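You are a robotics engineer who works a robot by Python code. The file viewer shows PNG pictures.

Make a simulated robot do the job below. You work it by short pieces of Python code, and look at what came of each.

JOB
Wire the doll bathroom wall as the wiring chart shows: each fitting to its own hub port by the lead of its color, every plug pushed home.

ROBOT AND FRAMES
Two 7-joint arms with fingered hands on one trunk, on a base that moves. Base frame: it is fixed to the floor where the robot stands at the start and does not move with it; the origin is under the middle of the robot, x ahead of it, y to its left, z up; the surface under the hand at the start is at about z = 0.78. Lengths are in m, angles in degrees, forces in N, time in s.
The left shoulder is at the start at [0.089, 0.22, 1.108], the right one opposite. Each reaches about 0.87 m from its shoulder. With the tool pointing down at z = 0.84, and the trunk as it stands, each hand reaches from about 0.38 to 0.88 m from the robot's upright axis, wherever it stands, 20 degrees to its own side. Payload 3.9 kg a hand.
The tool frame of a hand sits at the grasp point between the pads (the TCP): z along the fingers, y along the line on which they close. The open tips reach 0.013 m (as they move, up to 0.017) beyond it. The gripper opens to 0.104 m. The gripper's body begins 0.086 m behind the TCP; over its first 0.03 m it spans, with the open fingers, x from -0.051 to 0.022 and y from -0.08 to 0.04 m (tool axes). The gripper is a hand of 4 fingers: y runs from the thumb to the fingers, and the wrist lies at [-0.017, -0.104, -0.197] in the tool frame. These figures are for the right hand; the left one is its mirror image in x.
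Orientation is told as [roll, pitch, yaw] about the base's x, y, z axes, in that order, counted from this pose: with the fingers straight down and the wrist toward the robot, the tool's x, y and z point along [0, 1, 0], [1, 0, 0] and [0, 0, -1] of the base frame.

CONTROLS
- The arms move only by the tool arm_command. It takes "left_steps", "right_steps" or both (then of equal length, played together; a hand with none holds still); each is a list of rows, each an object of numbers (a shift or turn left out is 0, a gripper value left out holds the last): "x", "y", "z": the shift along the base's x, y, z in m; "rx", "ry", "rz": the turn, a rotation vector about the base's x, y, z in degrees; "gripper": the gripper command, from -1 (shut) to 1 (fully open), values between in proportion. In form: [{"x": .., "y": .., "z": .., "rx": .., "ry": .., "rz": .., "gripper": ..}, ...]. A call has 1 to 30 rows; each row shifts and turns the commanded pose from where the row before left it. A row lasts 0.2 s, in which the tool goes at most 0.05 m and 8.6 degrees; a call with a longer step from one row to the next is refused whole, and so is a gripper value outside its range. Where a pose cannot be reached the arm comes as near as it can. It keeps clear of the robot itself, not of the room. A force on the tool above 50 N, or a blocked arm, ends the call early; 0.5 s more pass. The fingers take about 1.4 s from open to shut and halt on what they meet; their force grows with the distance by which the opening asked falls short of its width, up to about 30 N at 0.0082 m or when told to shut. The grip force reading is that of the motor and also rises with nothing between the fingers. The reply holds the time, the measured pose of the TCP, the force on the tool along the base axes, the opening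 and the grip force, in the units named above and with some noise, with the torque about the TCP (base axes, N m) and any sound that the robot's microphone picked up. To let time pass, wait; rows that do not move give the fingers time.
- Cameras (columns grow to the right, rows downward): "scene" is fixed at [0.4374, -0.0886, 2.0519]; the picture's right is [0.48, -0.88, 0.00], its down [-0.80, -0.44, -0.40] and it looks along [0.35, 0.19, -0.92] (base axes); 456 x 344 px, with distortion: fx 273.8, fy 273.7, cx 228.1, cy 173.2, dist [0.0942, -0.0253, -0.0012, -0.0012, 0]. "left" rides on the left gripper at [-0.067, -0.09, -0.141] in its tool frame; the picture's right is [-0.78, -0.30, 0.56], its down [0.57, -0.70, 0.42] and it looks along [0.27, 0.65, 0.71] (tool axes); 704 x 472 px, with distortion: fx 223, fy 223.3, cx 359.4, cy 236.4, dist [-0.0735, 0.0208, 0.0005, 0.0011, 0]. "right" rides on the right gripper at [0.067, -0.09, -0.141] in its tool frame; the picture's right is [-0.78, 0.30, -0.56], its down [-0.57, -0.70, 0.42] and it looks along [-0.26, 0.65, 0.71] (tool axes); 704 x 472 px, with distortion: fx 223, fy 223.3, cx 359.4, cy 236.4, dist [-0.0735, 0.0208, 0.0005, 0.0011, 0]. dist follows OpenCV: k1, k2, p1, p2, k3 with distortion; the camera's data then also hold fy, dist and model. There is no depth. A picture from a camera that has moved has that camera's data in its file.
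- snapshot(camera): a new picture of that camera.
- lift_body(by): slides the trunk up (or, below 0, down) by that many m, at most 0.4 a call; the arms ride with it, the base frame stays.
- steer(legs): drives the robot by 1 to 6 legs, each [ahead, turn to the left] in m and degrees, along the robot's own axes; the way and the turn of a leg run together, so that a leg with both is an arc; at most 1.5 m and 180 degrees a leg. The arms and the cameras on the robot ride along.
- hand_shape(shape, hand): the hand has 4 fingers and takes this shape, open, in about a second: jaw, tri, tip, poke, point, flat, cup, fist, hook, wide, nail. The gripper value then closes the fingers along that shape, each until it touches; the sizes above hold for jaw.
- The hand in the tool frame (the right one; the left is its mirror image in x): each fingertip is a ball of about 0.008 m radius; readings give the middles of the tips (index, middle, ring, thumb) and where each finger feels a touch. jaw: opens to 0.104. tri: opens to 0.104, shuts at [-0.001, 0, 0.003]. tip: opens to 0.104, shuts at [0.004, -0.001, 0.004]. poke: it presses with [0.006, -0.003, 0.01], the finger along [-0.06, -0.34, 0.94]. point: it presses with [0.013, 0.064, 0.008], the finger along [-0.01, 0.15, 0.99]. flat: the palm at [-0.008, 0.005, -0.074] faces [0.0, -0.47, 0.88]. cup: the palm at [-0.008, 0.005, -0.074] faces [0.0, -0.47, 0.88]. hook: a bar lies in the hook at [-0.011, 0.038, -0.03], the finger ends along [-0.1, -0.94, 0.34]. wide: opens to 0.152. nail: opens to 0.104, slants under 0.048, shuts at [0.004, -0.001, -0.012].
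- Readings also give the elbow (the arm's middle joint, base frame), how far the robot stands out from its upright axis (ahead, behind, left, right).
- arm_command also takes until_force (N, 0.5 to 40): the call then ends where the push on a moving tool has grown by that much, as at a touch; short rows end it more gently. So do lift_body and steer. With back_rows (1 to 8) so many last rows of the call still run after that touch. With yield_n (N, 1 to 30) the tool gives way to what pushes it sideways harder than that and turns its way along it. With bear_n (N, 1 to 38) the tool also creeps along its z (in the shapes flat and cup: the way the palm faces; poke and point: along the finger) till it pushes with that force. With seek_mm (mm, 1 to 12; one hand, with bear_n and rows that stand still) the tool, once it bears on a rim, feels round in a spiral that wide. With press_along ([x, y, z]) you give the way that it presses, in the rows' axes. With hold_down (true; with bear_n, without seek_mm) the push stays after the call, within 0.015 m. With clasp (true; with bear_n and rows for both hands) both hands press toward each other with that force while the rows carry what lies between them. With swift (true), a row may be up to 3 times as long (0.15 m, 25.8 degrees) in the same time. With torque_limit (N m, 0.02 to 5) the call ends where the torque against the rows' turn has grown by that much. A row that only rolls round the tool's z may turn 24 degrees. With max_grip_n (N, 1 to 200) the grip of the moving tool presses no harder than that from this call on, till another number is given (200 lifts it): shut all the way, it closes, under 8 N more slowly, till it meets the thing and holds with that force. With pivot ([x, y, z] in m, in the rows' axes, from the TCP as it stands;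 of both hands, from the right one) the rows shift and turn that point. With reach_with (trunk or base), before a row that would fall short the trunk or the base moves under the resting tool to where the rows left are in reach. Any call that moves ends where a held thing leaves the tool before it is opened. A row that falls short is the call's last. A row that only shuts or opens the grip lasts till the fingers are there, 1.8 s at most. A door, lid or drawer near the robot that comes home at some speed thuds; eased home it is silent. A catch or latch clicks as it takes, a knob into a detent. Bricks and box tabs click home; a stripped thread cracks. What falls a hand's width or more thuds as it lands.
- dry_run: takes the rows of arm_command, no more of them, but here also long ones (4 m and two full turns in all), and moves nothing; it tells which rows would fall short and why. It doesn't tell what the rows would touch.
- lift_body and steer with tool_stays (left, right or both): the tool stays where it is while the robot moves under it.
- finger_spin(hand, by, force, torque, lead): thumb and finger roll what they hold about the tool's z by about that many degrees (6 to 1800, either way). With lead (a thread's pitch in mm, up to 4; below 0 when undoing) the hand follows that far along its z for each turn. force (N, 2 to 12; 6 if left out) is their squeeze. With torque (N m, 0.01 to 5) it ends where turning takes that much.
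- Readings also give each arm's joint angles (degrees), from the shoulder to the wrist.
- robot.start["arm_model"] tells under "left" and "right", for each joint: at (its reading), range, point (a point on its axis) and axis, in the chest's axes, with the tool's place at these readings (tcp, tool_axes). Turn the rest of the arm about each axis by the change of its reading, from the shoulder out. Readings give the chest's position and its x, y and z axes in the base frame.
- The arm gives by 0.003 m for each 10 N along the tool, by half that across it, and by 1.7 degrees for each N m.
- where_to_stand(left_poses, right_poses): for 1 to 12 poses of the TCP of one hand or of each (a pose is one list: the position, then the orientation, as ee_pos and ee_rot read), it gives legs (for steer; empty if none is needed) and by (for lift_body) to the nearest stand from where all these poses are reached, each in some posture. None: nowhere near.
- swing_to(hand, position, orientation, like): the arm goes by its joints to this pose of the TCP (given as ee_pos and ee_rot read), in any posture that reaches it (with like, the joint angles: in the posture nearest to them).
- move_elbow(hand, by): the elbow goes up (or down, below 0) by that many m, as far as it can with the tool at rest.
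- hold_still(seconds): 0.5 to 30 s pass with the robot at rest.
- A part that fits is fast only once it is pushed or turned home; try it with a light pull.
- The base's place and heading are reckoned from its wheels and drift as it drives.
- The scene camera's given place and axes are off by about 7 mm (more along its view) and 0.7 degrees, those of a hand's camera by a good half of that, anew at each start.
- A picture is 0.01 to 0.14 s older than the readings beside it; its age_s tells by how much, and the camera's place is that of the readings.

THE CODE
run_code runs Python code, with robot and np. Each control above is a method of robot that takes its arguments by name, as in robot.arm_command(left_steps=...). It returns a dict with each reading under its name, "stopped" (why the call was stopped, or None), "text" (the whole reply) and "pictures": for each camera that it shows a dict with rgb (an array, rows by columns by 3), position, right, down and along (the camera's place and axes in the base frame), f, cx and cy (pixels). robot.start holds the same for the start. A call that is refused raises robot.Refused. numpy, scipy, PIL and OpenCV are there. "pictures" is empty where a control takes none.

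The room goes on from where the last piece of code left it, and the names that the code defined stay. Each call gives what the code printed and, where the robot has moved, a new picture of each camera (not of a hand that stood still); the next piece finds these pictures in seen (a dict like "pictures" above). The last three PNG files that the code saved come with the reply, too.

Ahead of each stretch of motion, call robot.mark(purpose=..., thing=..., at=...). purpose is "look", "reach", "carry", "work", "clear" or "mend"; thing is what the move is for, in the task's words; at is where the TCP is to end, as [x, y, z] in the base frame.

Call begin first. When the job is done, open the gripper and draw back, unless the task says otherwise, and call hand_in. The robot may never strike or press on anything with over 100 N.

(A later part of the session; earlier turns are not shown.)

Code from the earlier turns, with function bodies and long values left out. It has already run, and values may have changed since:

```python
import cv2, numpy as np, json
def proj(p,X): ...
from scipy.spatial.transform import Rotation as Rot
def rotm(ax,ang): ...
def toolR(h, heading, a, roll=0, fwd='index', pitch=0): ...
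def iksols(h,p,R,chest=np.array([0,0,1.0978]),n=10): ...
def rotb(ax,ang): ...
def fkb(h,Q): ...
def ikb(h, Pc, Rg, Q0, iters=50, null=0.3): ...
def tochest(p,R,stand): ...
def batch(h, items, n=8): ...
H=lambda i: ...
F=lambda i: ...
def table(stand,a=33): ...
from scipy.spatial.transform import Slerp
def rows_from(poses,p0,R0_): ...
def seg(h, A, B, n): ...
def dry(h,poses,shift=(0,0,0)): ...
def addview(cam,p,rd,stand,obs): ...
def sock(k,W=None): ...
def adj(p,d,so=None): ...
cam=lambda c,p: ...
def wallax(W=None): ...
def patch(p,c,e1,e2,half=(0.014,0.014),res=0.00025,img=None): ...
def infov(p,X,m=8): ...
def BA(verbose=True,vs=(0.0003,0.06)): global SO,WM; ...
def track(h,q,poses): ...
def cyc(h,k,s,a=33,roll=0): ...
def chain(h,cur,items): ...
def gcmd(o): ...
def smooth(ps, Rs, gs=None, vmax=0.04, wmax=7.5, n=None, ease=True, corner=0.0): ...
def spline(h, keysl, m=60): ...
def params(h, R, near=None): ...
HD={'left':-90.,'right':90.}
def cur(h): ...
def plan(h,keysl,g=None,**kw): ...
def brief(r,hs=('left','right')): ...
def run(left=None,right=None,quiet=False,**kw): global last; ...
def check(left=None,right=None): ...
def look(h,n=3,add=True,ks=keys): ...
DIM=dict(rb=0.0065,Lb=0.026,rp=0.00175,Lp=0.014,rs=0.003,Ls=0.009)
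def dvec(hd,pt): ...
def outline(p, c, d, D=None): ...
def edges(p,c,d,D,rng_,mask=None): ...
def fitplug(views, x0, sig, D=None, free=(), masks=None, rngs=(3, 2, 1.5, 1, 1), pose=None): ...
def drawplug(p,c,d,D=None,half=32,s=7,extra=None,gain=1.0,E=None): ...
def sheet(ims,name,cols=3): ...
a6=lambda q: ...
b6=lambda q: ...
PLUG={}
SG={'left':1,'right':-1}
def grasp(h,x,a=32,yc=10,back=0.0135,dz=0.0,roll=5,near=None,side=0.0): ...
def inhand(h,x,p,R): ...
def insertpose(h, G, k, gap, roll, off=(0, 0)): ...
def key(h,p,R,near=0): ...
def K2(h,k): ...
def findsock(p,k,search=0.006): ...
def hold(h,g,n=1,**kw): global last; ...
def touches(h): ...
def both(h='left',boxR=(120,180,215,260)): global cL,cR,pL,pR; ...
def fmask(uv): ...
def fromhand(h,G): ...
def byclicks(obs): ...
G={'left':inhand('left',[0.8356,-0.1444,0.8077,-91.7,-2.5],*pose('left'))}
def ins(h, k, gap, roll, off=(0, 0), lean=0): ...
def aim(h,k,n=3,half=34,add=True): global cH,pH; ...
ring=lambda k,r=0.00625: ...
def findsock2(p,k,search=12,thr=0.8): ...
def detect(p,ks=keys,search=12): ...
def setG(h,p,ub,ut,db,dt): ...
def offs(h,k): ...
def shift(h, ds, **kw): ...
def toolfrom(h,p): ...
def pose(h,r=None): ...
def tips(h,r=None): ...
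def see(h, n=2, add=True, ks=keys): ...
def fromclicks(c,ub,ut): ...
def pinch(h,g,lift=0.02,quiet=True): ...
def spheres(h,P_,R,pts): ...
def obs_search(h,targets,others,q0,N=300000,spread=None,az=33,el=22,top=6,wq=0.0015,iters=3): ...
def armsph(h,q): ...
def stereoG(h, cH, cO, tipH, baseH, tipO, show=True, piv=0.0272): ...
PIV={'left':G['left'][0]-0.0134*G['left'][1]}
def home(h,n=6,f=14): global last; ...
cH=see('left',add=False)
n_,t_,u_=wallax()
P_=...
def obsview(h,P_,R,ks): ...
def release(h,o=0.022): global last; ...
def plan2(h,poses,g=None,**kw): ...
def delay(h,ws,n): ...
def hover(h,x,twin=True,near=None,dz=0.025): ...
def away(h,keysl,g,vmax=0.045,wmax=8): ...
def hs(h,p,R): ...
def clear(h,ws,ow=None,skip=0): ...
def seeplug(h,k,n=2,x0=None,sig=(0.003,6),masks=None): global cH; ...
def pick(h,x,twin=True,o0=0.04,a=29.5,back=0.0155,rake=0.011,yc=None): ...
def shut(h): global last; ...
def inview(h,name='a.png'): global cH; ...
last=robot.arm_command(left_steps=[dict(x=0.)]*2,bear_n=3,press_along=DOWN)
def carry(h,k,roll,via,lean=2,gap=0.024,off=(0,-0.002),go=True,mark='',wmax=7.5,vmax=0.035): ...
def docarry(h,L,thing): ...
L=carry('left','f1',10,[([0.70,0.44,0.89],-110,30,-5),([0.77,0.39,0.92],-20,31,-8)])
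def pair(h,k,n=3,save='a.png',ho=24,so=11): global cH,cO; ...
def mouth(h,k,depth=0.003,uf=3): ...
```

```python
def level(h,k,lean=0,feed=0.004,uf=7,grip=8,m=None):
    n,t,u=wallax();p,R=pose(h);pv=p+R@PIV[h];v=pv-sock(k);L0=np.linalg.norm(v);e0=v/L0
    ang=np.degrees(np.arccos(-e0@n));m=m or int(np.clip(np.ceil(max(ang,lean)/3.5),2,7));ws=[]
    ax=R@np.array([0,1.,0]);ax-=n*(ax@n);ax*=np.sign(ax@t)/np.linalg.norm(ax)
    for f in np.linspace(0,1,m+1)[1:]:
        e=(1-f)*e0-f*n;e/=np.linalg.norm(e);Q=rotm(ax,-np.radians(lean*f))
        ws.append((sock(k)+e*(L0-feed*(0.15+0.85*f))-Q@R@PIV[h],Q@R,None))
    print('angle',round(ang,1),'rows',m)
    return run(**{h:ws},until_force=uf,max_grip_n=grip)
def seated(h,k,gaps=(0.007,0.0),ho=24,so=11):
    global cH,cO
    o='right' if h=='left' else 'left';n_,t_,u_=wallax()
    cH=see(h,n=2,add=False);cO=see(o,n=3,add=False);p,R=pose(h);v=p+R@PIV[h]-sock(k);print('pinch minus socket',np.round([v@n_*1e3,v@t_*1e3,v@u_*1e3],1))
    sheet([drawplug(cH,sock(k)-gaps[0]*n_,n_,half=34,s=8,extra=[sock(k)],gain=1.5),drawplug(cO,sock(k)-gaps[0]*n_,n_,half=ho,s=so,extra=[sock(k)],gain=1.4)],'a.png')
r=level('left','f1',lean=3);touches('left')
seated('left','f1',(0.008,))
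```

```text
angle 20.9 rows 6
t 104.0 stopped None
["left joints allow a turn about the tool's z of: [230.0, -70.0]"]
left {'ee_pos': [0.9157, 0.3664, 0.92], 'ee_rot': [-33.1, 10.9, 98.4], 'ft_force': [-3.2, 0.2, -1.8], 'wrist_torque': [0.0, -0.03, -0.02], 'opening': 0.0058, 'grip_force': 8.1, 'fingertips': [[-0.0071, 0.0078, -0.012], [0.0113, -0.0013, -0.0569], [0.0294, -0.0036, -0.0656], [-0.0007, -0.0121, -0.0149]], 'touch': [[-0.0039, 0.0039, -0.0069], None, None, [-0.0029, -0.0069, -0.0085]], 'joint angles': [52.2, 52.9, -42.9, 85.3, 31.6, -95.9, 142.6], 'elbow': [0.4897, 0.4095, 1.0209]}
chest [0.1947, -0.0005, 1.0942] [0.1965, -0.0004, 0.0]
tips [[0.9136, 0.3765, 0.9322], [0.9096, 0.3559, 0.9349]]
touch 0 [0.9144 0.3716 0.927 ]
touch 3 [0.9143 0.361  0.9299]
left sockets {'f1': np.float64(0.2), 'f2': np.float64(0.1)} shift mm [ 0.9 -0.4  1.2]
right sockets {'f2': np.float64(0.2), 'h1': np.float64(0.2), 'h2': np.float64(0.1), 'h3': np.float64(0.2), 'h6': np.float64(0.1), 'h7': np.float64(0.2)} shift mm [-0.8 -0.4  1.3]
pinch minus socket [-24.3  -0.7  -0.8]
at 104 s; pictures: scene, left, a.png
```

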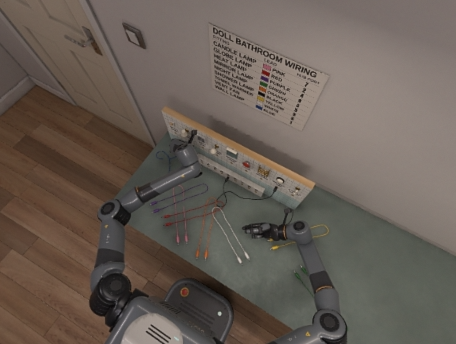

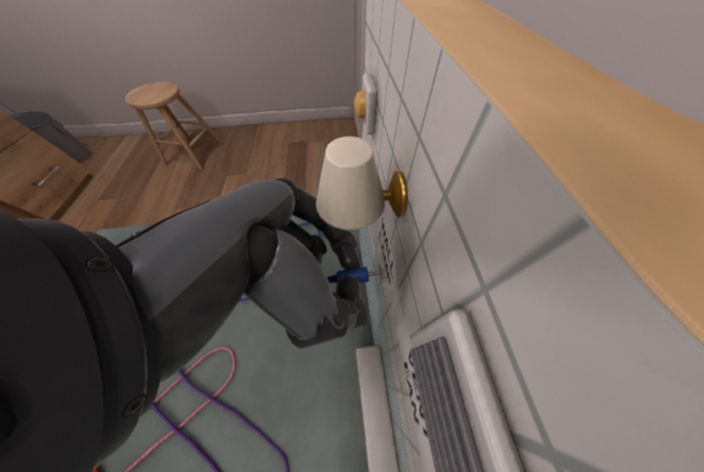

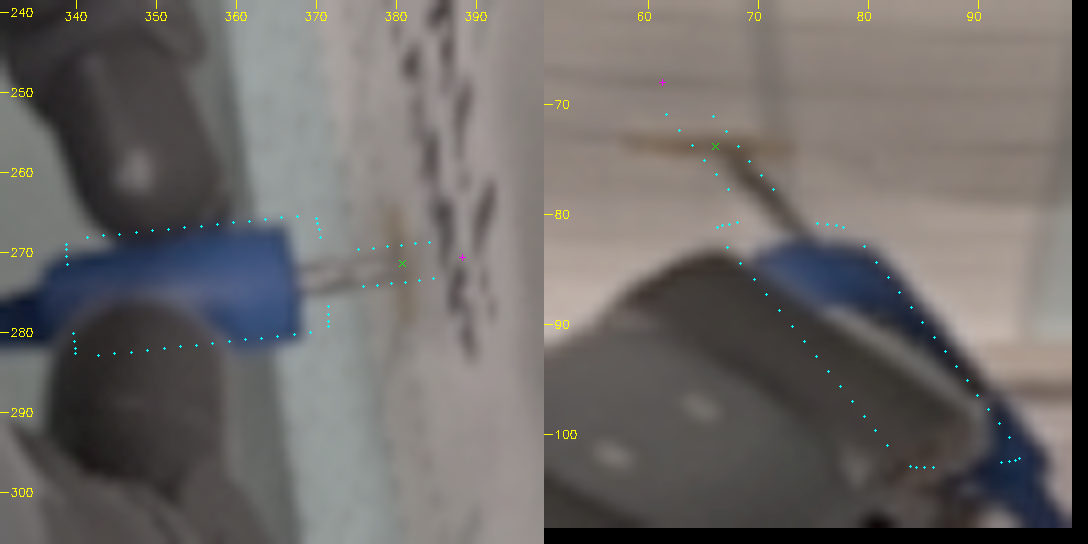

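```python
def push(h,dist,up=0.0,left=0.0,uf=17,grip=28):
    n,t,u=wallax();p,R=pose(h);ss=np.linspace(0,dist,int(np.ceil(dist/0.0035))+1)[1:]
    ws=[(p+0.001*n+up*u+left*t,R,-1)]+[(p+s*n+up*u+left*t,R,-1) for s in ss]
    r=run(**{h:ws},until_force=uf,max_grip_n=grip);touches(h);return r
r=push('left',0.017,up=0.0013,left=0.0004)
seated('left','f1',(0.0,))
```

```text
t 105.7 stopped None
["left joints allow a turn about the tool's z of: [210.0, -70.0]", 'heard: snap']
left {'ee_pos': [0.9274, 0.3665, 0.9231], 'ee_rot': [-33.1, 10.9, 98.4], 'ft_force': [-13.8, -2.3, -0.5], 'wrist_torque': [0.0, -0.05, -0.01], 'opening': 0.0034, 'grip_force': 28.6, 'fingertips': [[-0.0072, 0.0081, -0.0112], [0.0113, -0.0013, -0.0569], [0.0298, -0.0049, -0.0643], [0.0002, -0.0115, -0.0146]], 'touch': [[-0.0033, 0.0034, -0.004], None, None, [-0.0022, -0.0065, -0.0056]], 'joint angles': [54.5, 50.9, -43.8, 80.7, 31.4, -94.6, 141.2], 'elbow': [0.4969, 0.3956, 1.022]}
chest [0.1921, 0.0004, 1.0944] [0.1964, -0.0004, 0.0]
tips [[0.9258, 0.3768, 0.9346], [0.9207, 0.3564, 0.9372]]
touch 0 [0.9273 0.3709 0.9275]
touch 3 [0.927  0.3611 0.9301]
right sockets {'f3': np.float64(0.1), 'h2': np.float64(0.1), 'h3': np.float64(0.2), 'h4': np.float64(0.1), 'h6': np.float64(0.2), 'h7': np.float64(0.2)} shift mm [-0.8  0.3  0.8]
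pinch minus socket [-14.2  -0.3   1.9]
at 106 s; pictures: scene, left, a.png
```

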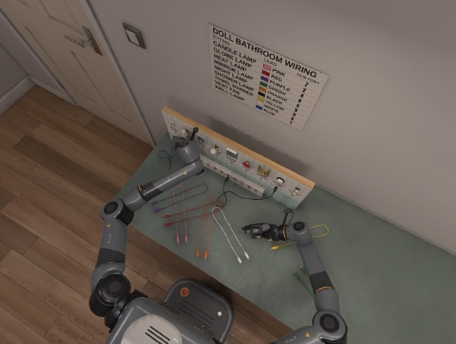

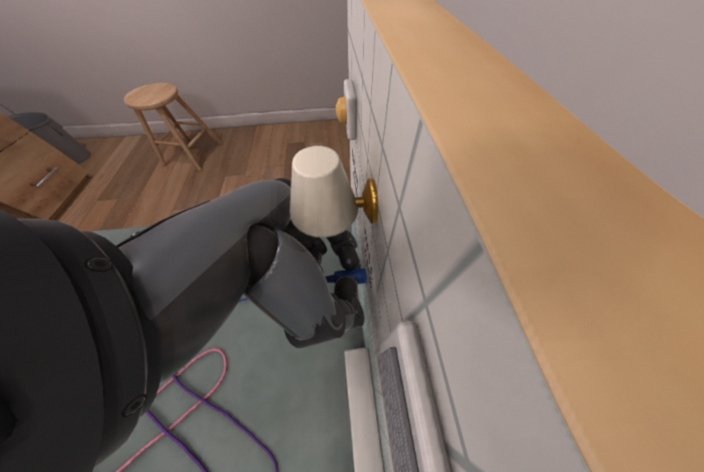

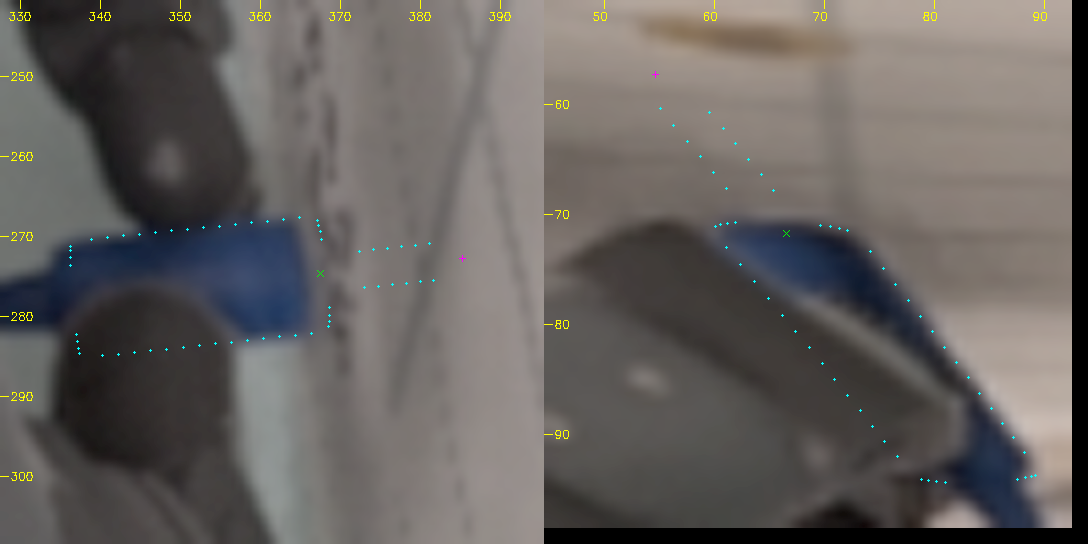

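```python
robot.mark(purpose='clear',thing='blue lead plug in wall lamp socket',at=[0.88,0.37,0.96])
release('left')
hv=hover('left',PLUG['pur1'],near=-210);print(hv)
L=away('left',[([0.77,0.37,0.93],-25,31,-5),([0.65,0.40,0.87],-170,30,-3),hv],0.04,wmax=8.3)
g=hover('left',PLUG['pur1'],near=-210,dz=0);print(len(L),check(L[-29:]+[K2('left',g)]) if len(L)<30 else check(L[1::2]+[K2('left',g)]));clear('left',L,skip=1)
```

```text
t 107.4 stopped None
["left joints allow a turn about the tool's z of: [210.0, -70.0]"]
left {'ee_pos': [0.9298, 0.3685, 0.9225], 'ee_rot': [-33.2, 10.9, 98.4], 'ft_force': [0.2, 0.1, -1.2], 'wrist_torque': [0.01, 0.0, -0.03], 'opening': 0.0234, 'grip_force': 0.0, 'fingertips': [[-0.0094, 0.0172, -0.0125], [0.0115, -0.0042, -0.0462], [0.0301, -0.007, -0.0552], [-0.0003, -0.0199, -0.0141]], 'joint angles': [54.1, 51.2, -43.5, 81.3, 31.2, -94.7, 141.3], 'elbow': [0.4972, 0.3968, 1.0204]}
chest [0.1947, 0.0003, 1.0951] [0.1965, -0.0004, 0.0]
(array([0.63432876, 0.40020448, 0.80215566]), np.float64(-211.93141950227326), 29.5, -3)
29 every row is in reach
left clearance wall/lamps/table/other [0.053 0.029 0.025 0.354] at rows [ 1  1 28  1]
at 107 s; pictures: scene, left
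```

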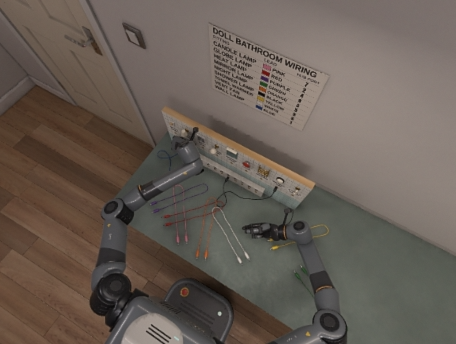

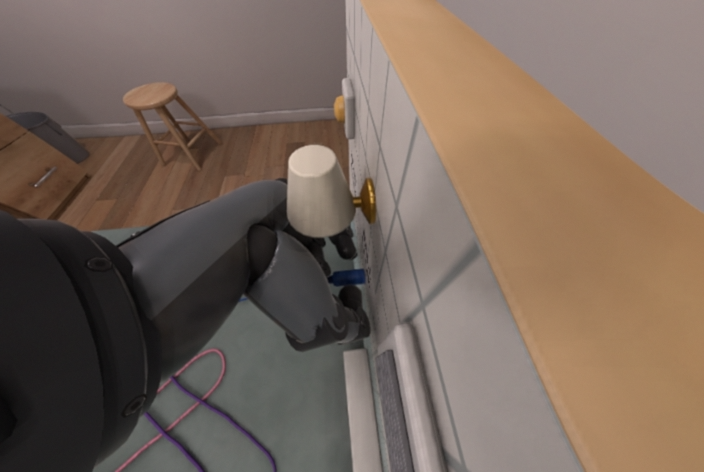

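```python
def release(h,o=0.022):
    global last
    n_,t_,u_=wallax();f=np.array(last[h+'_ft_force']);d=np.clip(f@n_*0.00058,-0.009,0)*n_
    last=robot.arm_command(**{h+'_steps':[dict(x=float(d[0]),y=float(d[1])),dict(gripper=gcmd(o))]});print(last['stopped'],last[h+'_opening'],last[h+'_ft_force'],last.get(h+'_touch'),[l for l in last['text'].split('\n') if 'heard' in l])
robot.mark(purpose='reach',thing='purple lead plug',at=[float(v) for v in hv[0]])
r=run(L)
x=seeplug('left','pur1')
```

```text
t 113.7 stopped None
["left joints allow a turn about the tool's z of: [90.0, -260.0]"]
left {'ee_pos': [0.6318, 0.3998, 0.8024], 'ee_rot': [-29.8, 2.7, -122.1], 'ft_force': [-0.4, 0.2, 0.8], 'wrist_torque': [0.03, 0.0, -0.01], 'opening': 0.0395, 'grip_force': 0.0, 'fingertips': [[-0.0096, 0.0259, -0.0126], [0.0115, -0.0042, -0.0462], [0.0301, -0.0073, -0.055], [0.0003, -0.0281, -0.0126]], 'joint angles': [52.2, 71.0, -59.0, 81.8, 116.1, -111.3, -87.4], 'elbow': [0.4422, 0.4614, 1.0649]}
chest [0.1951, 0.0005, 1.0926] [0.1965, -0.0004, 0.0]
pur1 [ 6.172000e-01  3.982000e-01  7.862000e-01  1.427781e+02 -3.300000e-03] [1.000e-04 1.000e-04 6.648e-01] moved mm [-0.9 -2.9]
at 114 s; pictures: scene, left, a.png
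```

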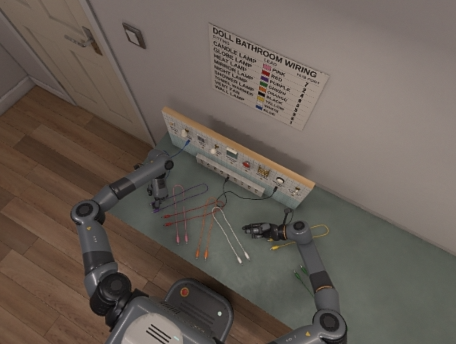

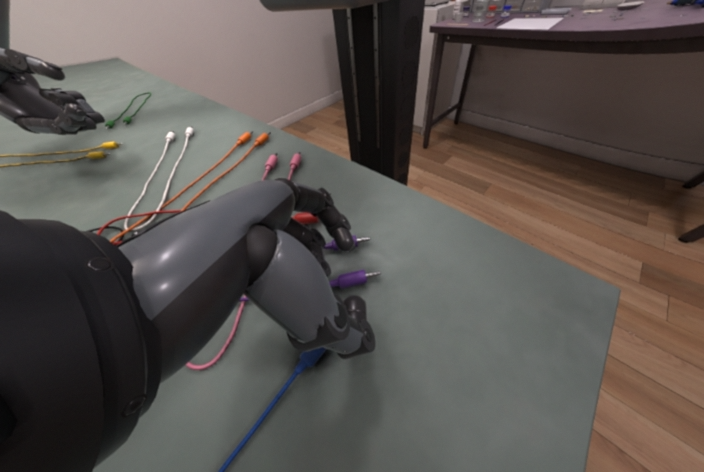

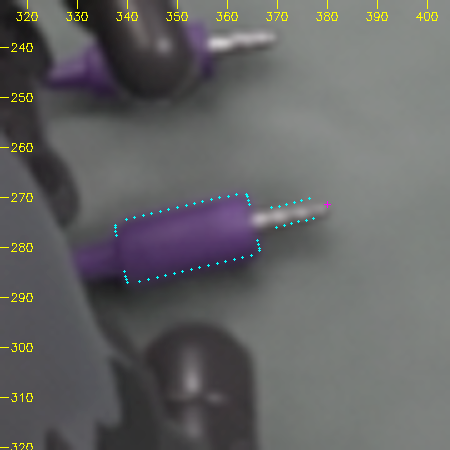

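```python
def pick(h,x,twin=True,o0=0.04,a=29.5,back=0.015,rake=0.011,yc=None):
    global last
    yc=(7 if twin else 11) if yc is None else yc
    near=HD[h]
    g=lambda dz:grasp(h,x,a=a,yc=yc,back=back,dz=0.002+dz,roll=3,side=(-SG[h]*rake if twin else 0),near=near)
    if twin:
        L=plan(h,[g(0.0045)],vmax=0.007,ease=False)
        L+=[K2(h,g(z))+(gcmd(o),) for z,o in ((0.004,o0-0.007),(0.0035,o0-0.014),(0.0025,0.019),(0.001,0.019),(-0.001,0.019))]
    else:
        L=plan(h,[g(0.003)],vmax=0.007,ease=False)+[K2(h,g(z))+(None,) for z in (0.001,-0.001)]
    r=run(**{h:L},until_force=4.5,quiet=True);print(r['stopped'],r[h+'_opening']);touches(h)
    T=tips(h)
    return r[h+'_opening']<0.027 and max(T[0,2],T[3,2])<0.7935
if pick('left',x): shut('left')
inview('left')
```

```text
None 0.019
tips [[0.6241, 0.3828, 0.7901], [0.6471, 0.4099, 0.789]]
touch 3 [0.6452 0.4036 0.7802]
tips [[0.6239, 0.3823, 0.7896], [0.6486, 0.41, 0.7897]]
touch 2 [0.6605 0.3515 0.7799]
touch 3 [0.6456 0.4042 0.7802]
t 118.8 stopped None
["left joints allow a turn about the tool's z of: [90.0, -240.0]"]
left {'ee_pos': [0.6334, 0.3969, 0.7762], 'ee_rot': [-29.6, 3.2, -119.9], 'ft_force': [0.4, -0.4, 3.4], 'wrist_torque': [0.0, -0.05, -0.01], 'opening': 0.0068, 'grip_force': 4.6, 'fingertips': [[-0.0085, 0.0072, -0.0125], [0.0118, -0.0029, -0.048], [0.0302, -0.007, -0.0563], [-0.0014, -0.0156, -0.0127]], 'touch': [[-0.0042, 0.003, -0.0107], None, None, [-0.0005, -0.0096, -0.0074]], 'joint angles': [50.4, 69.0, -59.3, 79.7, 114.5, -108.5, -87.4], 'elbow': [0.4439, 0.4546, 1.0521]}
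chest [0.1951, 0.0002, 1.0926] [0.1965, -0.0004, 0.0]
tips [[0.6283, 0.3905, 0.7908], [0.6452, 0.4073, 0.7888]]
touch 0 [0.633  0.3929 0.7874]
touch 3 [0.6408 0.4033 0.7834]
at 119 s; pictures: scene, left, a.png
```

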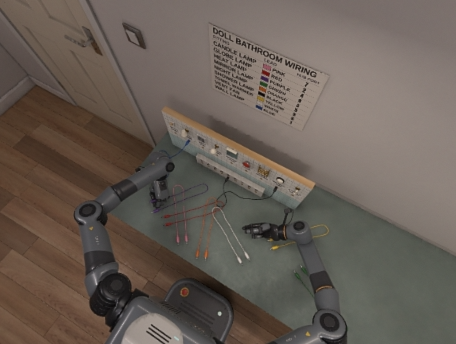

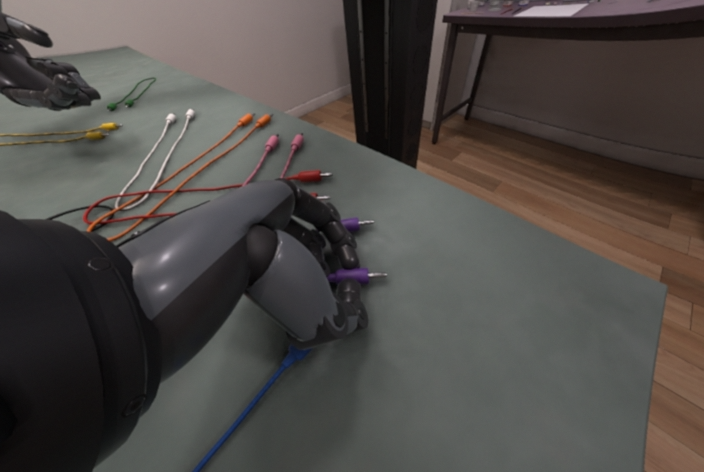

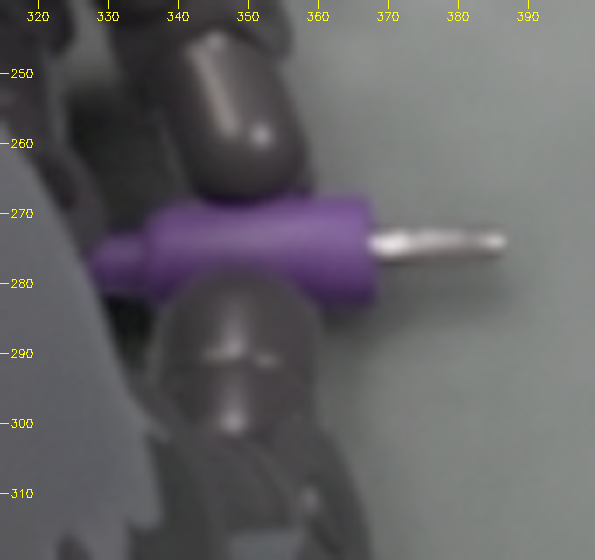

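```python
def docarry(h,L,thing,grip=7):
    robot.mark(purpose='carry',thing=thing,at=[float(v) for v in L[-1][0]])
    if len(L)<=30: return run(**{h:L},max_grip_n=grip)
    r=run(**{h:L[:2]},max_grip_n=grip,quiet=True)
    if r['stopped']: brief(r,[h]);return r
    if len(L)>32:
        r=run(**{h:L[2:len(L)-30]},quiet=True)
        if r['stopped']: brief(r,[h]);return r
    return run(**{h:L[max(2,len(L)-30):]})
def grabbed(h,ub,ut):
    x=fromclicks(cH,ub,ut);G[h]=inhand(h,x,*pose(h));d=G[h][1]
    print('a_eff',round(np.degrees(np.arctan2(d[2],-SG[h]*d[0])),1),'skew',round(np.degrees(np.arcsin(-d[1])),1),G[h][0].round(4))
grabbed('left',(368.3,275.2),(387,274.3))
L=carry('left','h4',28,[([0.68,0.34,0.86],-130,30,-5),([0.76,0.22,0.85],-25,28,-20)],lean=1,off=(0,-0.001),wmax=8.4)
```

```text
a_eff 30.5 skew 17.2 [-0.0146 -0.0063 -0.003 ]
32 every row is in reach
left clearance wall/lamps/table/other [0.021 0.016 0.013 0.174] at rows [31 31 31 30]
at 119 s; pictures: scene
```

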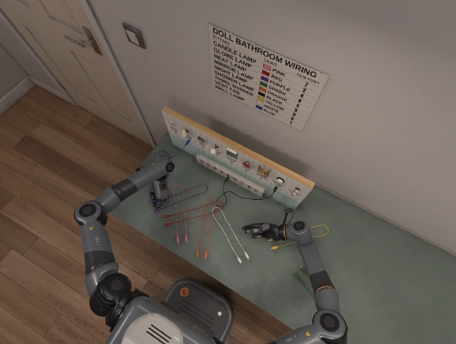

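```python
r=docarry('left',L,'purple lead plug to hub port 4')
pair('left','h4')
```

```text
t 126.3 stopped None
["left joints allow a turn about the tool's z of: [130.0, -40.0]"]
left {'ee_pos': [0.8697, 0.1766, 0.8025], 'ee_rot': [-22.4, 26.5, 106.6], 'ft_force': [0.0, -0.2, 0.3], 'wrist_torque': [-0.01, 0.01, 0.03], 'opening': 0.0037, 'grip_force': 3.4, 'fingertips': [[-0.0074, 0.0074, -0.0118], [0.0115, -0.0021, -0.0571], [0.0308, -0.0046, -0.064], [0.0003, -0.0139, -0.0135]], 'touch': [[-0.0036, 0.0021, -0.0072], None, None, [-0.0016, -0.009, -0.0074]], 'joint angles': [54.5, 41.6, -56.3, 89.6, 46.4, -95.7, 169.8], 'elbow': [0.5125, 0.357, 0.9915]}
chest [0.1955, -0.0003, 1.0926] [0.1965, -0.0004, 0.0]
left sockets {'f3': np.float64(0.2), 'f4': np.float64(0.0), 'h1': np.float64(0.5), 'h2': np.float64(0.2), 'h3': np.float64(0.1), 'h4': np.float64(0.3), 'h6': np.float64(0.6), 'h7': np.float64(0.1)} shift mm [-0.3  0.   0.4]
right sockets {'f2': np.float64(0.2), 'f3': np.float64(0.0), 'h2': np.float64(0.1), 'h4': np.float64(0.2), 'h6': np.float64(0.2), 'h7': np.float64(0.3)} shift mm [-0.3  0.3  2.1]
tip minus socket (in, left, up) mm [-9.7  0.4  0.1] heading-wall -0.4 pitch 0.6
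predicted own base/tip [[368.3, 275.2], [386.7, 274.3]] other tip [[221.8  66.3]]
at 126 s; pictures: scene, left, a.png
```

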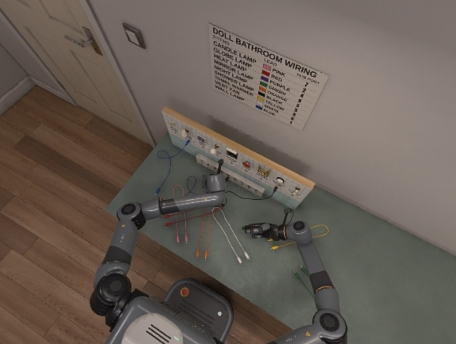

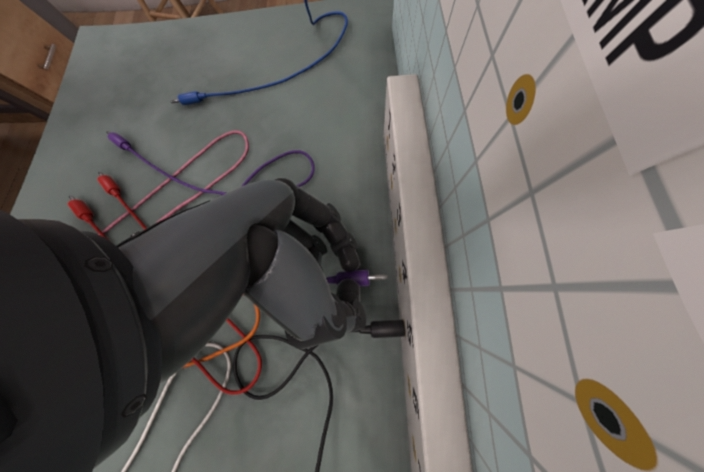

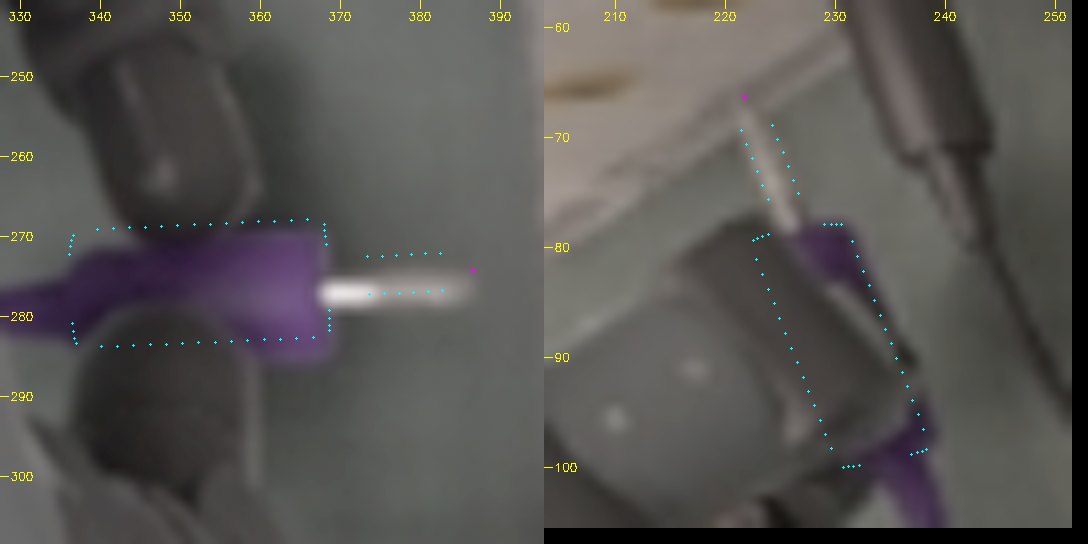

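```python
stereoG('left',cH,cO,(386.7,276.8),(368,277.3),(221.3,66.0),show=False)
robot.mark(purpose='work',thing='purple lead plug into hub port 4',at=[0.895,0.178,0.803])
r=mouth('left','h4');touches('left')
pair('left','h4')
```

```text
resid [array([0.1, 0. ]), array([0. , 0.1])] pinch to tip 0.0282 a_eff 29.2 skew 19.3
tip minus socket (in, left, up) mm [-9.9 -1.6  1.5] heading-wall -1.7 pitch 2.6
t 127.6 stopped None
["left joints allow a turn about the tool's z of: [130.0, -60.0]"]
left {'ee_pos': [0.8835, 0.1773, 0.8012], 'ee_rot': [-22.4, 26.5, 106.5], 'ft_force': [-1.6, -0.6, -0.5], 'wrist_torque': [0.0, 0.0, -0.02], 'opening': 0.0042, 'grip_force': 3.4, 'fingertips': [[-0.0074, 0.0074, -0.0118], [0.0103, -0.0029, -0.0535], [0.0303, -0.0063, -0.0608], [0.001, -0.0154, -0.0131]], 'touch': [[-0.0042, 0.0017, -0.0064], None, None, [-0.0017, -0.0102, -0.0074]], 'joint angles': [55.7, 40.1, -56.6, 85.8, 46.3, -94.4, 168.2], 'elbow': [0.5199, 0.3484, 0.9916]}
chest [0.1955, -0.0004, 1.0926] [0.1965, -0.0004, 0.0]
tips [[0.8821, 0.1902, 0.8102], [0.8803, 0.1674, 0.8186]]
touch 0 [0.8835 0.1824 0.8072]
touch 3 [0.8839 0.1714 0.8125]
left sockets {'f3': np.float64(0.0)} shift mm [0.6 1.3 0.1]
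right sockets {'f2': np.float64(0.2), 'f3': np.float64(0.1), 'h2': np.float64(0.2), 'h6': np.float64(0.1), 'h7': np.float64(0.2)} shift mm [-0.3  0.2  2.2]
tip minus socket (in, left, up) mm [ 2.6  0.1 -0.5] heading-wall -1.7 pitch 2.7
predicted own base/tip [[368.1, 277.3], [386.7, 276.8]] other tip [[217.8  54.6]]
at 128 s; pictures: scene, left, a.png
```

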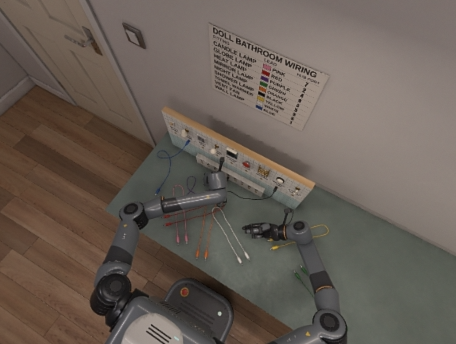

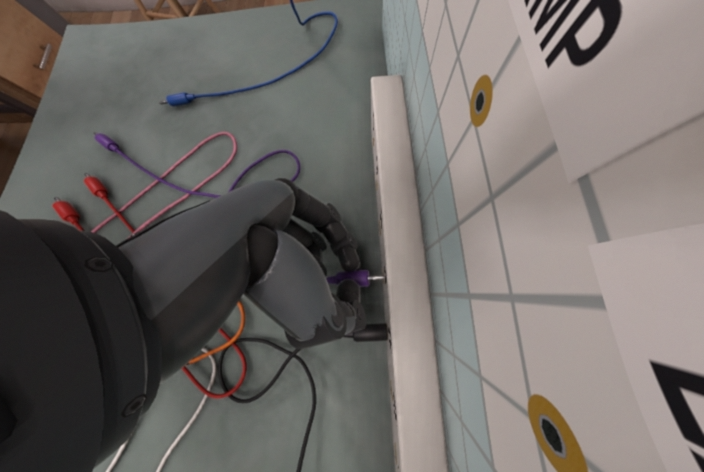

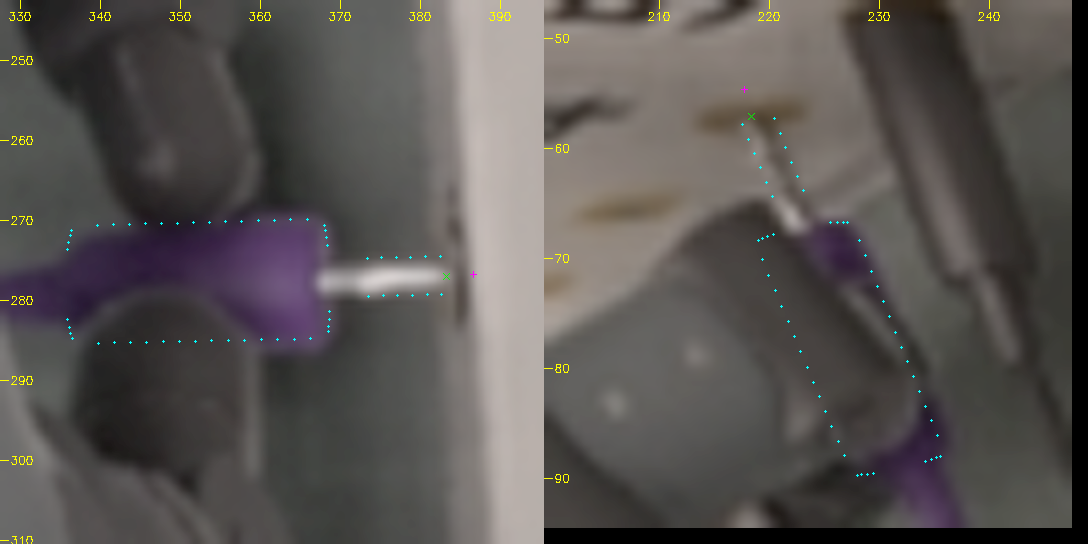

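```python
def feed(h,k,rise=0.0012,dist=0.0185,uf=17,grip=28,lean=0,show=True):
    # level the plug about its tip, let the grip firm up, push home
    n,t,u=wallax();p,R=pose(h);x=fromhand(h,G[h]);d=dvec(x[3],x[4]);pv=p+R@PIV[h]
    Lt=(x[:3]+d*DIM['Lp']-pv)@d;hu=-R[:,2]-n*(-R[:,2]@n);hu/=np.linalg.norm(hu)
    v=pv-sock(k);off=-(v-n*(v@n))+rise*hu;ang=np.degrees(np.arccos(d@n));m=int(np.clip(np.ceil(max(ang,lean)/3.5),2,7))
    ax=np.cross(hu,n);ws=[];L0=np.linalg.norm(v)
    for f in np.linspace(0,1,m+1)[1:]:
        lat=(v-n*(v@n))+f*off;Lf=L0-0.003*(0.2+0.8*f);Q=rotm(ax,-np.radians(lean*f))
        ws.append((sock(k)+lat-n*np.sqrt(Lf**2-lat@lat)-Q@R@PIV[h],Q@R,-1))
    print('angle',round(ang,1),'off',(off*1e3).round(1))
    if ang>7:
        r=run(**{h:ws},until_force=8,max_grip_n=8,quiet=True);print(r['stopped'],r[h+'_ft_force'],r[h+'_grip_force'])
        if r['stopped']: return r
        ws=[];p1,R1=pose(h)
    else: p1,R1=ws[-1][:2]
    ws+=[(p1+s*n,R1,-1) for s in (0.0007,0.0015,0.003)]+[(p1+s*n,R1,-1) for s in np.linspace(0.003,dist-0.003,5)[1:]]
    r=run(**{h:ws},until_force=uf,max_grip_n=grip);touches(h)
    if show: seated(h,k,(0.0,))
    return r
r=feed('left','h4')
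```

```text
angle 3.2 off [-0.1 -1.9  2.8]
t 129.7 stopped None
["left joints allow a turn about the tool's z of: [360.0, -60.0]", 'heard: snap']
left {'ee_pos': [0.8988, 0.1767, 0.804], 'ee_rot': [-22.4, 26.5, 106.5], 'ft_force': [-8.3, 1.5, -1.8], 'wrist_torque': [0.0, -0.03, 0.04], 'opening': 0.0003, 'grip_force': 28.1, 'fingertips': [[-0.0083, 0.0069, -0.0113], [0.0117, -0.0019, -0.0574], [0.0307, -0.0055, -0.0642], [0.0042, -0.0129, -0.012]], 'touch': [[-0.003, 0.003, -0.0048], None, None, [0.0012, -0.0071, -0.0061]], 'joint angles': [57.9, 37.8, -56.9, 80.6, 46.6, -93.6, 166.2], 'elbow': [0.526, 0.3362, 0.9973]}
chest [0.1934, -0.0007, 1.0928] [0.1965, -0.0004, 0.0]
tips [[0.8986, 0.1894, 0.8131], [0.8928, 0.1673, 0.8183]]
touch 0 [0.8982 0.1819 0.8077]
touch 3 [0.8967 0.1718 0.8118]
left sockets {'f3': np.float64(0.1), 'f4': np.float64(0.1)} shift mm [0.4 0.2 2. ]
right sockets {'f3': np.float64(0.2), 'h6': np.float64(0.1), 'h7': np.float64(0.2)} shift mm [-1.4 -0.4 -0.2]
pinch minus socket [-10.3   1.5   1.2]
at 130 s; pictures: scene, left, a.png
```

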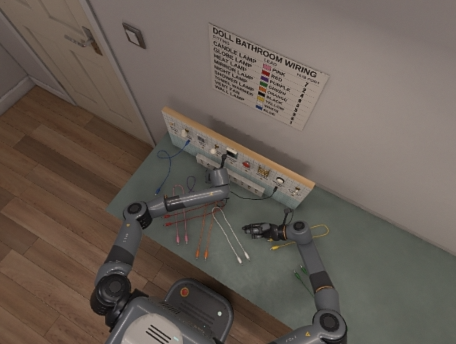

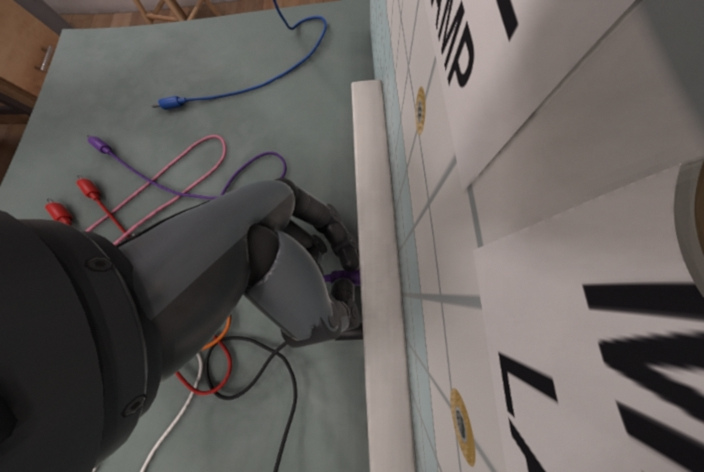

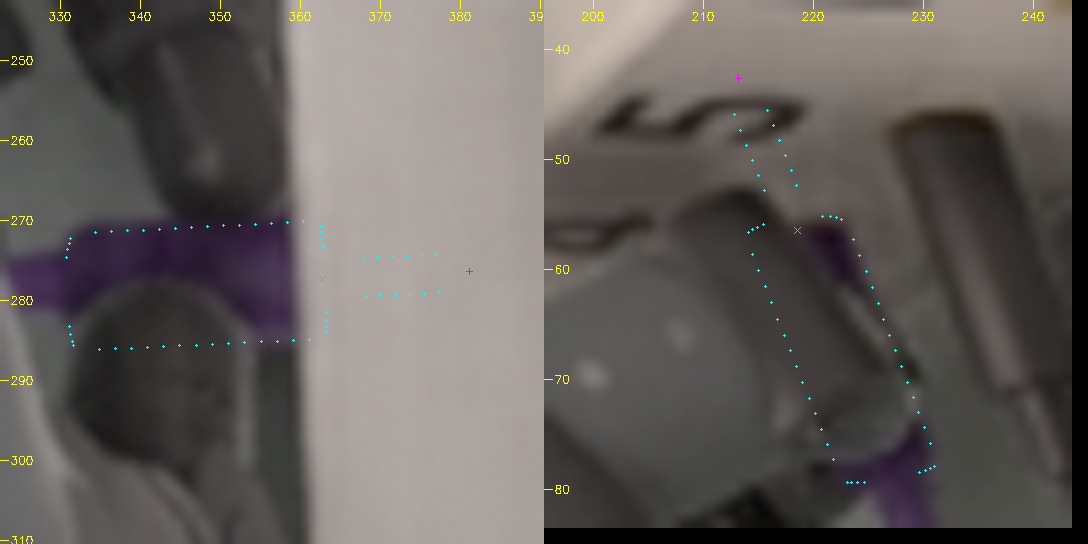

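```python
robot.mark(purpose='clear',thing='purple lead plug in hub port 4',at=[0.86,0.19,0.85])
release('left')
G['right']=(np.array([0.0148,-0.0057,-0.003]),np.array([0.83,-0.26,0.493]));G['right']=(G['right'][0],G['right'][1]/np.linalg.norm(G['right'][1]))
CH=np.array(last['chest position'])
for k,roll in [('h6',28),('h7',28),('h9',28),('f4',10),('f4',45),('f5',10),('f6',10),('f8',10)]:
    p,R=ins('right',k,-0.008,roll,lean=3);s=iksols('right',p,R,CH,n=14)
    print(k,roll,[(o[0].round().astype(int).tolist(),int(o[1])) for o in s[:3]])
    if k=='h6':qh6=s[0][0]
q,P_,R=obs_search('left',[sock(k)-0.012*n_ for k in ('f4','f6','f8','h6','h9')],[armsph('right',qh6)],last['left_joint angles'],wq=0.0015,az=16,el=27,iters=4)
obsview('left',P_,R,['f4','f5','f6','f8','h6','h9'])
```

```text
None 0.0228 [0.2, 0.0, 0.6] None []
h6 28 []
Traceback (most recent call last):
  File "code86", line 9, in <module>
    if k=='h6':qh6=s[0][0]
                   ~^^^
IndexError: list index out of range
at 131 s; pictures: scene, left
```

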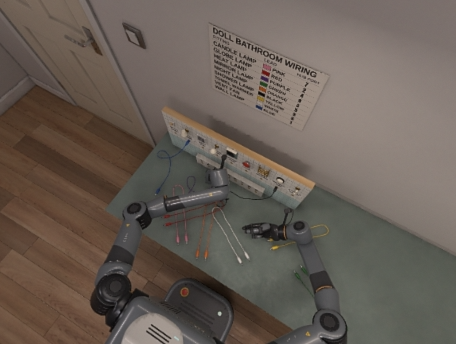

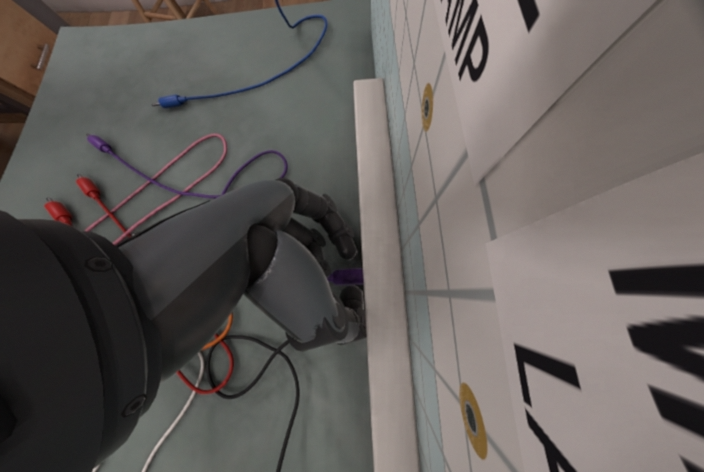

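```python
G['left']=(G['right'][0]*[-1,1,1],G['right'][1]*[-1,1,1])
def reachtab(h,ks,rolls,leans=(3,),stands=None):
    for st in stands or [(0.195,0,0,1.095)]:
        for ln in leans:
            s,Q,_=batch(h,[ins(h,k,-0.008,ro,lean=ln)+(st,) for k in ks for ro in rolls],n=14)
            print(h,st,'lean',ln,' | '.join(k+' '+' '.join('%2d'%v for v in row) for k,row in zip(ks,s.reshape(len(ks),-1))))
reachtab('right',['h6','h7','h8','h9'],[20,28,36,44],(3,7),[(0.195,0,0,1.095),(0.195,0,0,1.0),(0.225,0,0,1.05),(0.195,0,8,1.05)])
reachtab('right',['f4','f5','f6','f8'],[10,30,45,60],(3,),[(0.195,0,0,1.095),(0.195,0,8,1.095)])
reachtab('left',['h6','h7','h8'],[-22,-16,-10],(3,),[(0.195,0,0,1.095),(0.195,0,0,1.0),(0.225,0,0,1.05)])
```

```text
right (0.195, 0, 0, 1.095) lean 3 h6 -1 -1 10 26 | h7  3 16 30 38 | h8 21 33 40 46 | h9 35 40 46 51
right (0.195, 0, 0, 1.095) lean 7 h6 -1  0 20 31 | h7  1 25 33 40 | h8 28 35 42 47 | h9 36 41 48 53
right (0.195, 0, 0, 1.0) lean 3 h6 -1  5 21 32 | h7  9 26 36 43 | h8 27 33 37 43 | h9 29 35 39 44
right (0.195, 0, 0, 1.0) lean 7 h6 -1 14 29 37 | h7 21 32 39 45 | h8 29 34 41 48 | h9  7 36 42 48
right (0.225, 0, 0, 1.05) lean 3 h6  1 23 31 38 | h7 26 34 40 46 | h8 30 35 43 47 | h9 31 37 42 48
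right (0.225, 0, 0, 1.05) lean 7 h6 15 26 33 39 | h7 28 35 41 47 | h8 35 38 42 49 | h9 33 39 41 49
right (0.195, 0, 8, 1.05) lean 3 h6 16 30 39 46 | h7 30 35 43 47 | h8 30 35 42 47 | h9 32 36 41 50
right (0.195, 0, 8, 1.05) lean 7 h6 24 36 42 46 | h7 31 38 44 47 | h8 32 37 44 46 | h9 33 38 45 47
right (0.195, 0, 0, 1.095) lean 3 f4 -1 -1  4 24 | f5 -1 10 33 45 | f6 16 33 44 53 | f8 27 37 46 54
right (0.195, 0, 8, 1.095) lean 3 f4 -1  3 28 43 | f5 11 30 41 52 | f6 21 31 44 51 | f8 26 37 46 51
left (0.195, 0, 0, 1.095) lean 3 h6 13 20 23 | h7 -1 10 16 | h8 -1 -1  3
left (0.195, 0, 0, 1.0) lean 3 h6 13 16 19 | h7 12 14 17 | h8  9  7 15
left (0.225, 0, 0, 1.05) lean 3 h6 13 16 19 | h7 11 14 17 | h8  8 13 16
at 131 s; pictures: none, as the robot has not moved
```

```python
p,R=ins('right','h6',-0.008,38,lean=5);s=iksols('right',p,R,CH,n=20);print([(o[0].round().astype(int).tolist(),int(o[1])) for o in s[:3]]);qh6=s[0][0]
q,P_,R=obs_search('left',[sock(k)-0.012*n_ for k in ('f4','f6','f8','h6','h9')],[armsph('right',qh6)],last['left_joint angles'],wq=0.0015,az=16,el=27,iters=4)
obsview('left',P_,R,['f4','f5','f6','f8','h6','h9'])
```

```text
[([91, 1, -96, 23, -88, 68, -14], 20), ([66, -17, -22, 35, 3, -85, 167], 5), ([90, 6, -95, 51, 80, -70, -169], 2)]
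[ 28  62 -11  84 105 -98 112] pen 0.000 px/mm 0.61 tcp [0.757 0.321 0.87 ] [ 31. -28. -75.] cam [0.831 0.443 0.981] elbow [0.4  0.46 0.99]
[ 29  65 -17  83 110 -94 112] pen 0.000 px/mm 0.61 tcp [0.757 0.32  0.865] [ 35. -32. -75.] cam [0.831 0.444 0.974] elbow [0.4  0.47 1.  ]
[ 30  66 -20  85 110 -90 114] pen 0.001 px/mm 0.62 tcp [0.765 0.306 0.856] [ 35. -30. -75.] cam [0.834 0.431 0.966] elbow [0.4  0.47 1.01]
[  26   58   -7   83  102 -100  112] pen 0.000 px/mm 0.60 tcp [0.759 0.317 0.865] [ 32. -29. -77.] cam [0.832 0.443 0.973] elbow [0.4  0.45 0.97]
[ 32  70 -21  83 113 -93 111] pen 0.000 px/mm 0.60 tcp [0.755 0.326 0.876] [ 34. -31. -74.] cam [0.831 0.447 0.987] elbow [0.4  0.48 1.03]
[  26   60   -7   82  103 -104  115] pen 0.000 px/mm 0.60 tcp [0.745 0.344 0.869] [ 45. -41. -72.] cam [0.823 0.468 0.974] elbow [0.39 0.46 0.98]
f4 [635. 366.] px/mm up 1.90 along 1.54 az 15 el 9
f5 [619. 385.] px/mm up 1.52 along 1.20 az 12 el 7
f6 [608. 398.] px/mm up 1.27 along 0.98 az 10 el 6
f8 [594. 414.] px/mm up 0.96 along 0.72 az 7 el 4
h6 [525. 286.] px/mm up 0.72 along 0.79 az 10 el 26
h9 [529. 318.] px/mm up 0.64 along 0.64 az 7 el 20
at 131 s; pictures: none, as the robot has not moved
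```

```python
OBS_L=(P_.copy(),R.copy())
hv=hover('right',PLUG['wh2'],near=-130);print(hv)
robot.mark(purpose='reach',thing='white lead plug',at=[float(v) for v in hv[0]])
last=robot.hand_shape(shape='nail',hand='right');print(last['right_fingertips'],last['right_joint angles'])
p,R=pose('left')
L=plan2('left',[(p-0.045*R[:,2]-0.008*n_,R),(np.array([0.78,0.25,0.88]),Slerp([0,1],Rot.from_matrix([R,OBS_L[1]]))(0.35).as_matrix()),OBS_L],vmax=0.03,wmax=7)
Rr=plan2('right',[(np.array([0.67,-0.10,0.90]),toolR('right',50,40,25)),(np.array([0.64,-0.12,0.88]),toolR('right',-30,30,3)),(hv[0]+[0,0,0.03],toolR('right',-105,30,3)),K2('right',hv)],g=gcmd(0.04),wmax=8.2)
print(len(L),len(Rr),check(L,Rr));clear('left',L,Rr,1);clear('right',Rr,L)
```

```text
(array([ 0.62969911, -0.11144839,  0.80215566]), np.float64(-127.4059654372954), 29.5, 3)
[[0.0115, 0.0574, 0.0033], [-0.0104, -0.0026, -0.0459], [-0.0293, -0.0076, -0.0536], [0.0, -0.0606, 0.0009]] [77.6, 61.3, -105.2, 80.8, -10.8, 68.6, -141.3]
Traceback (most recent call last):
  File "code89", line 9, in <module>
    print(len(L),len(Rr),check(L,Rr));clear('left',L,Rr,1);clear('right',Rr,L)
                         ~~~~~^^^^^^
  File "code16", line 75, in check
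    t=robot.dry_run(**args)['text'];t='\n'.join(l for l in t.split('\n') if 'fingertips at' not in l)
      ~~~~~~~~~~~~~^^^^^^^^
Refused: the rows must be a list of 1 to 30 entries
at 132 s; pictures: scene, right
```

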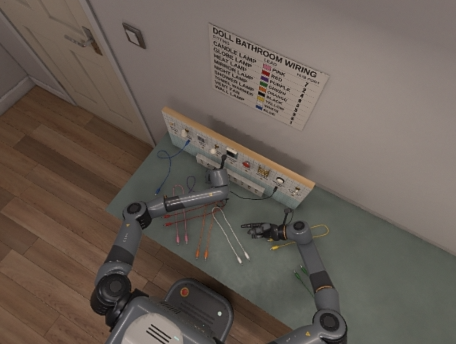

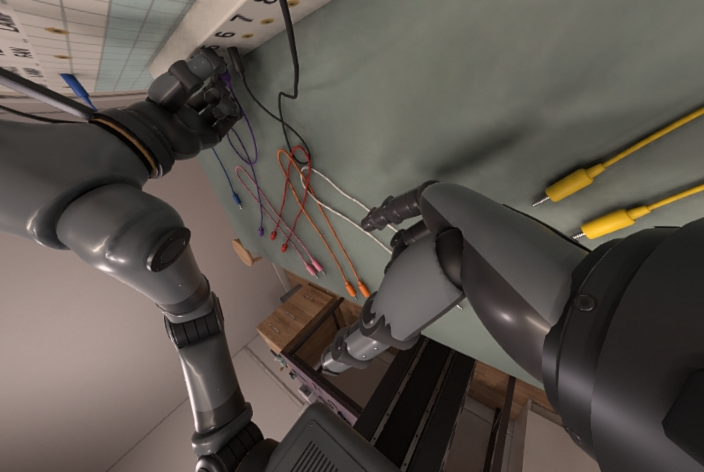

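```python
def pad(left,right):
    n=max(len(w) for w in (left,right) if w is not None)
    return {h:ws+[ws[-1][:2]+(None,)]*(n-len(ws)) for h,ws in [('left',left),('right',right)] if ws is not None},n
def check(left=None,right=None):
    W,n=pad(left,right);idx=np.unique(np.round(np.linspace(0,n-1,min(n,30))).astype(int))
    t=robot.dry_run(**{h+'_steps':rows_from([ws[i] for i in idx],*pose(h)) for h,ws in W.items()})['text']
    return '\n'.join(l for l in t.split('\n') if 'fingertips at' not in l)
def run(left=None,right=None,quiet=False,**kw):
    global last
    W,n=pad(left,right);rows={h:rows_from(ws,*pose(h)) for h,ws in W.items()}
    cuts=[0,n] if n<=30 else ([0,n-30,n] if n<=60 else None)
    for a,b in zip(cuts[:-1],cuts[1:]):
        last=r=robot.arm_command(**{h+'_steps':v[a:b] for h,v in rows.items()},**kw)
        for h,ws in W.items():
            for w in ws[a:b]: HD[h]=params(h,w[1],HD[h])[0]
        if r['stopped']: break
    if not quiet: brief(r,list(W))
    return r
print(len(L),len(Rr),check(L,Rr));clear('left',L,Rr,1);clear('right',Rr,L)
g=hover('right',PLUG['wh2'],near=-130,dz=0);print(check(L,Rr+[K2('right',g)+(None,)]))
```

```text
12 31 every row is in reach
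left clearance wall/lamps/table/other [0.027 0.001 0.039 0.209] at rows [ 1  1 11  1]
right clearance wall/lamps/table/other [0.087 0.051 0.025 0.194] at rows [ 0  0 30  0]
every row is in reach
at 135 s; pictures: scene
```

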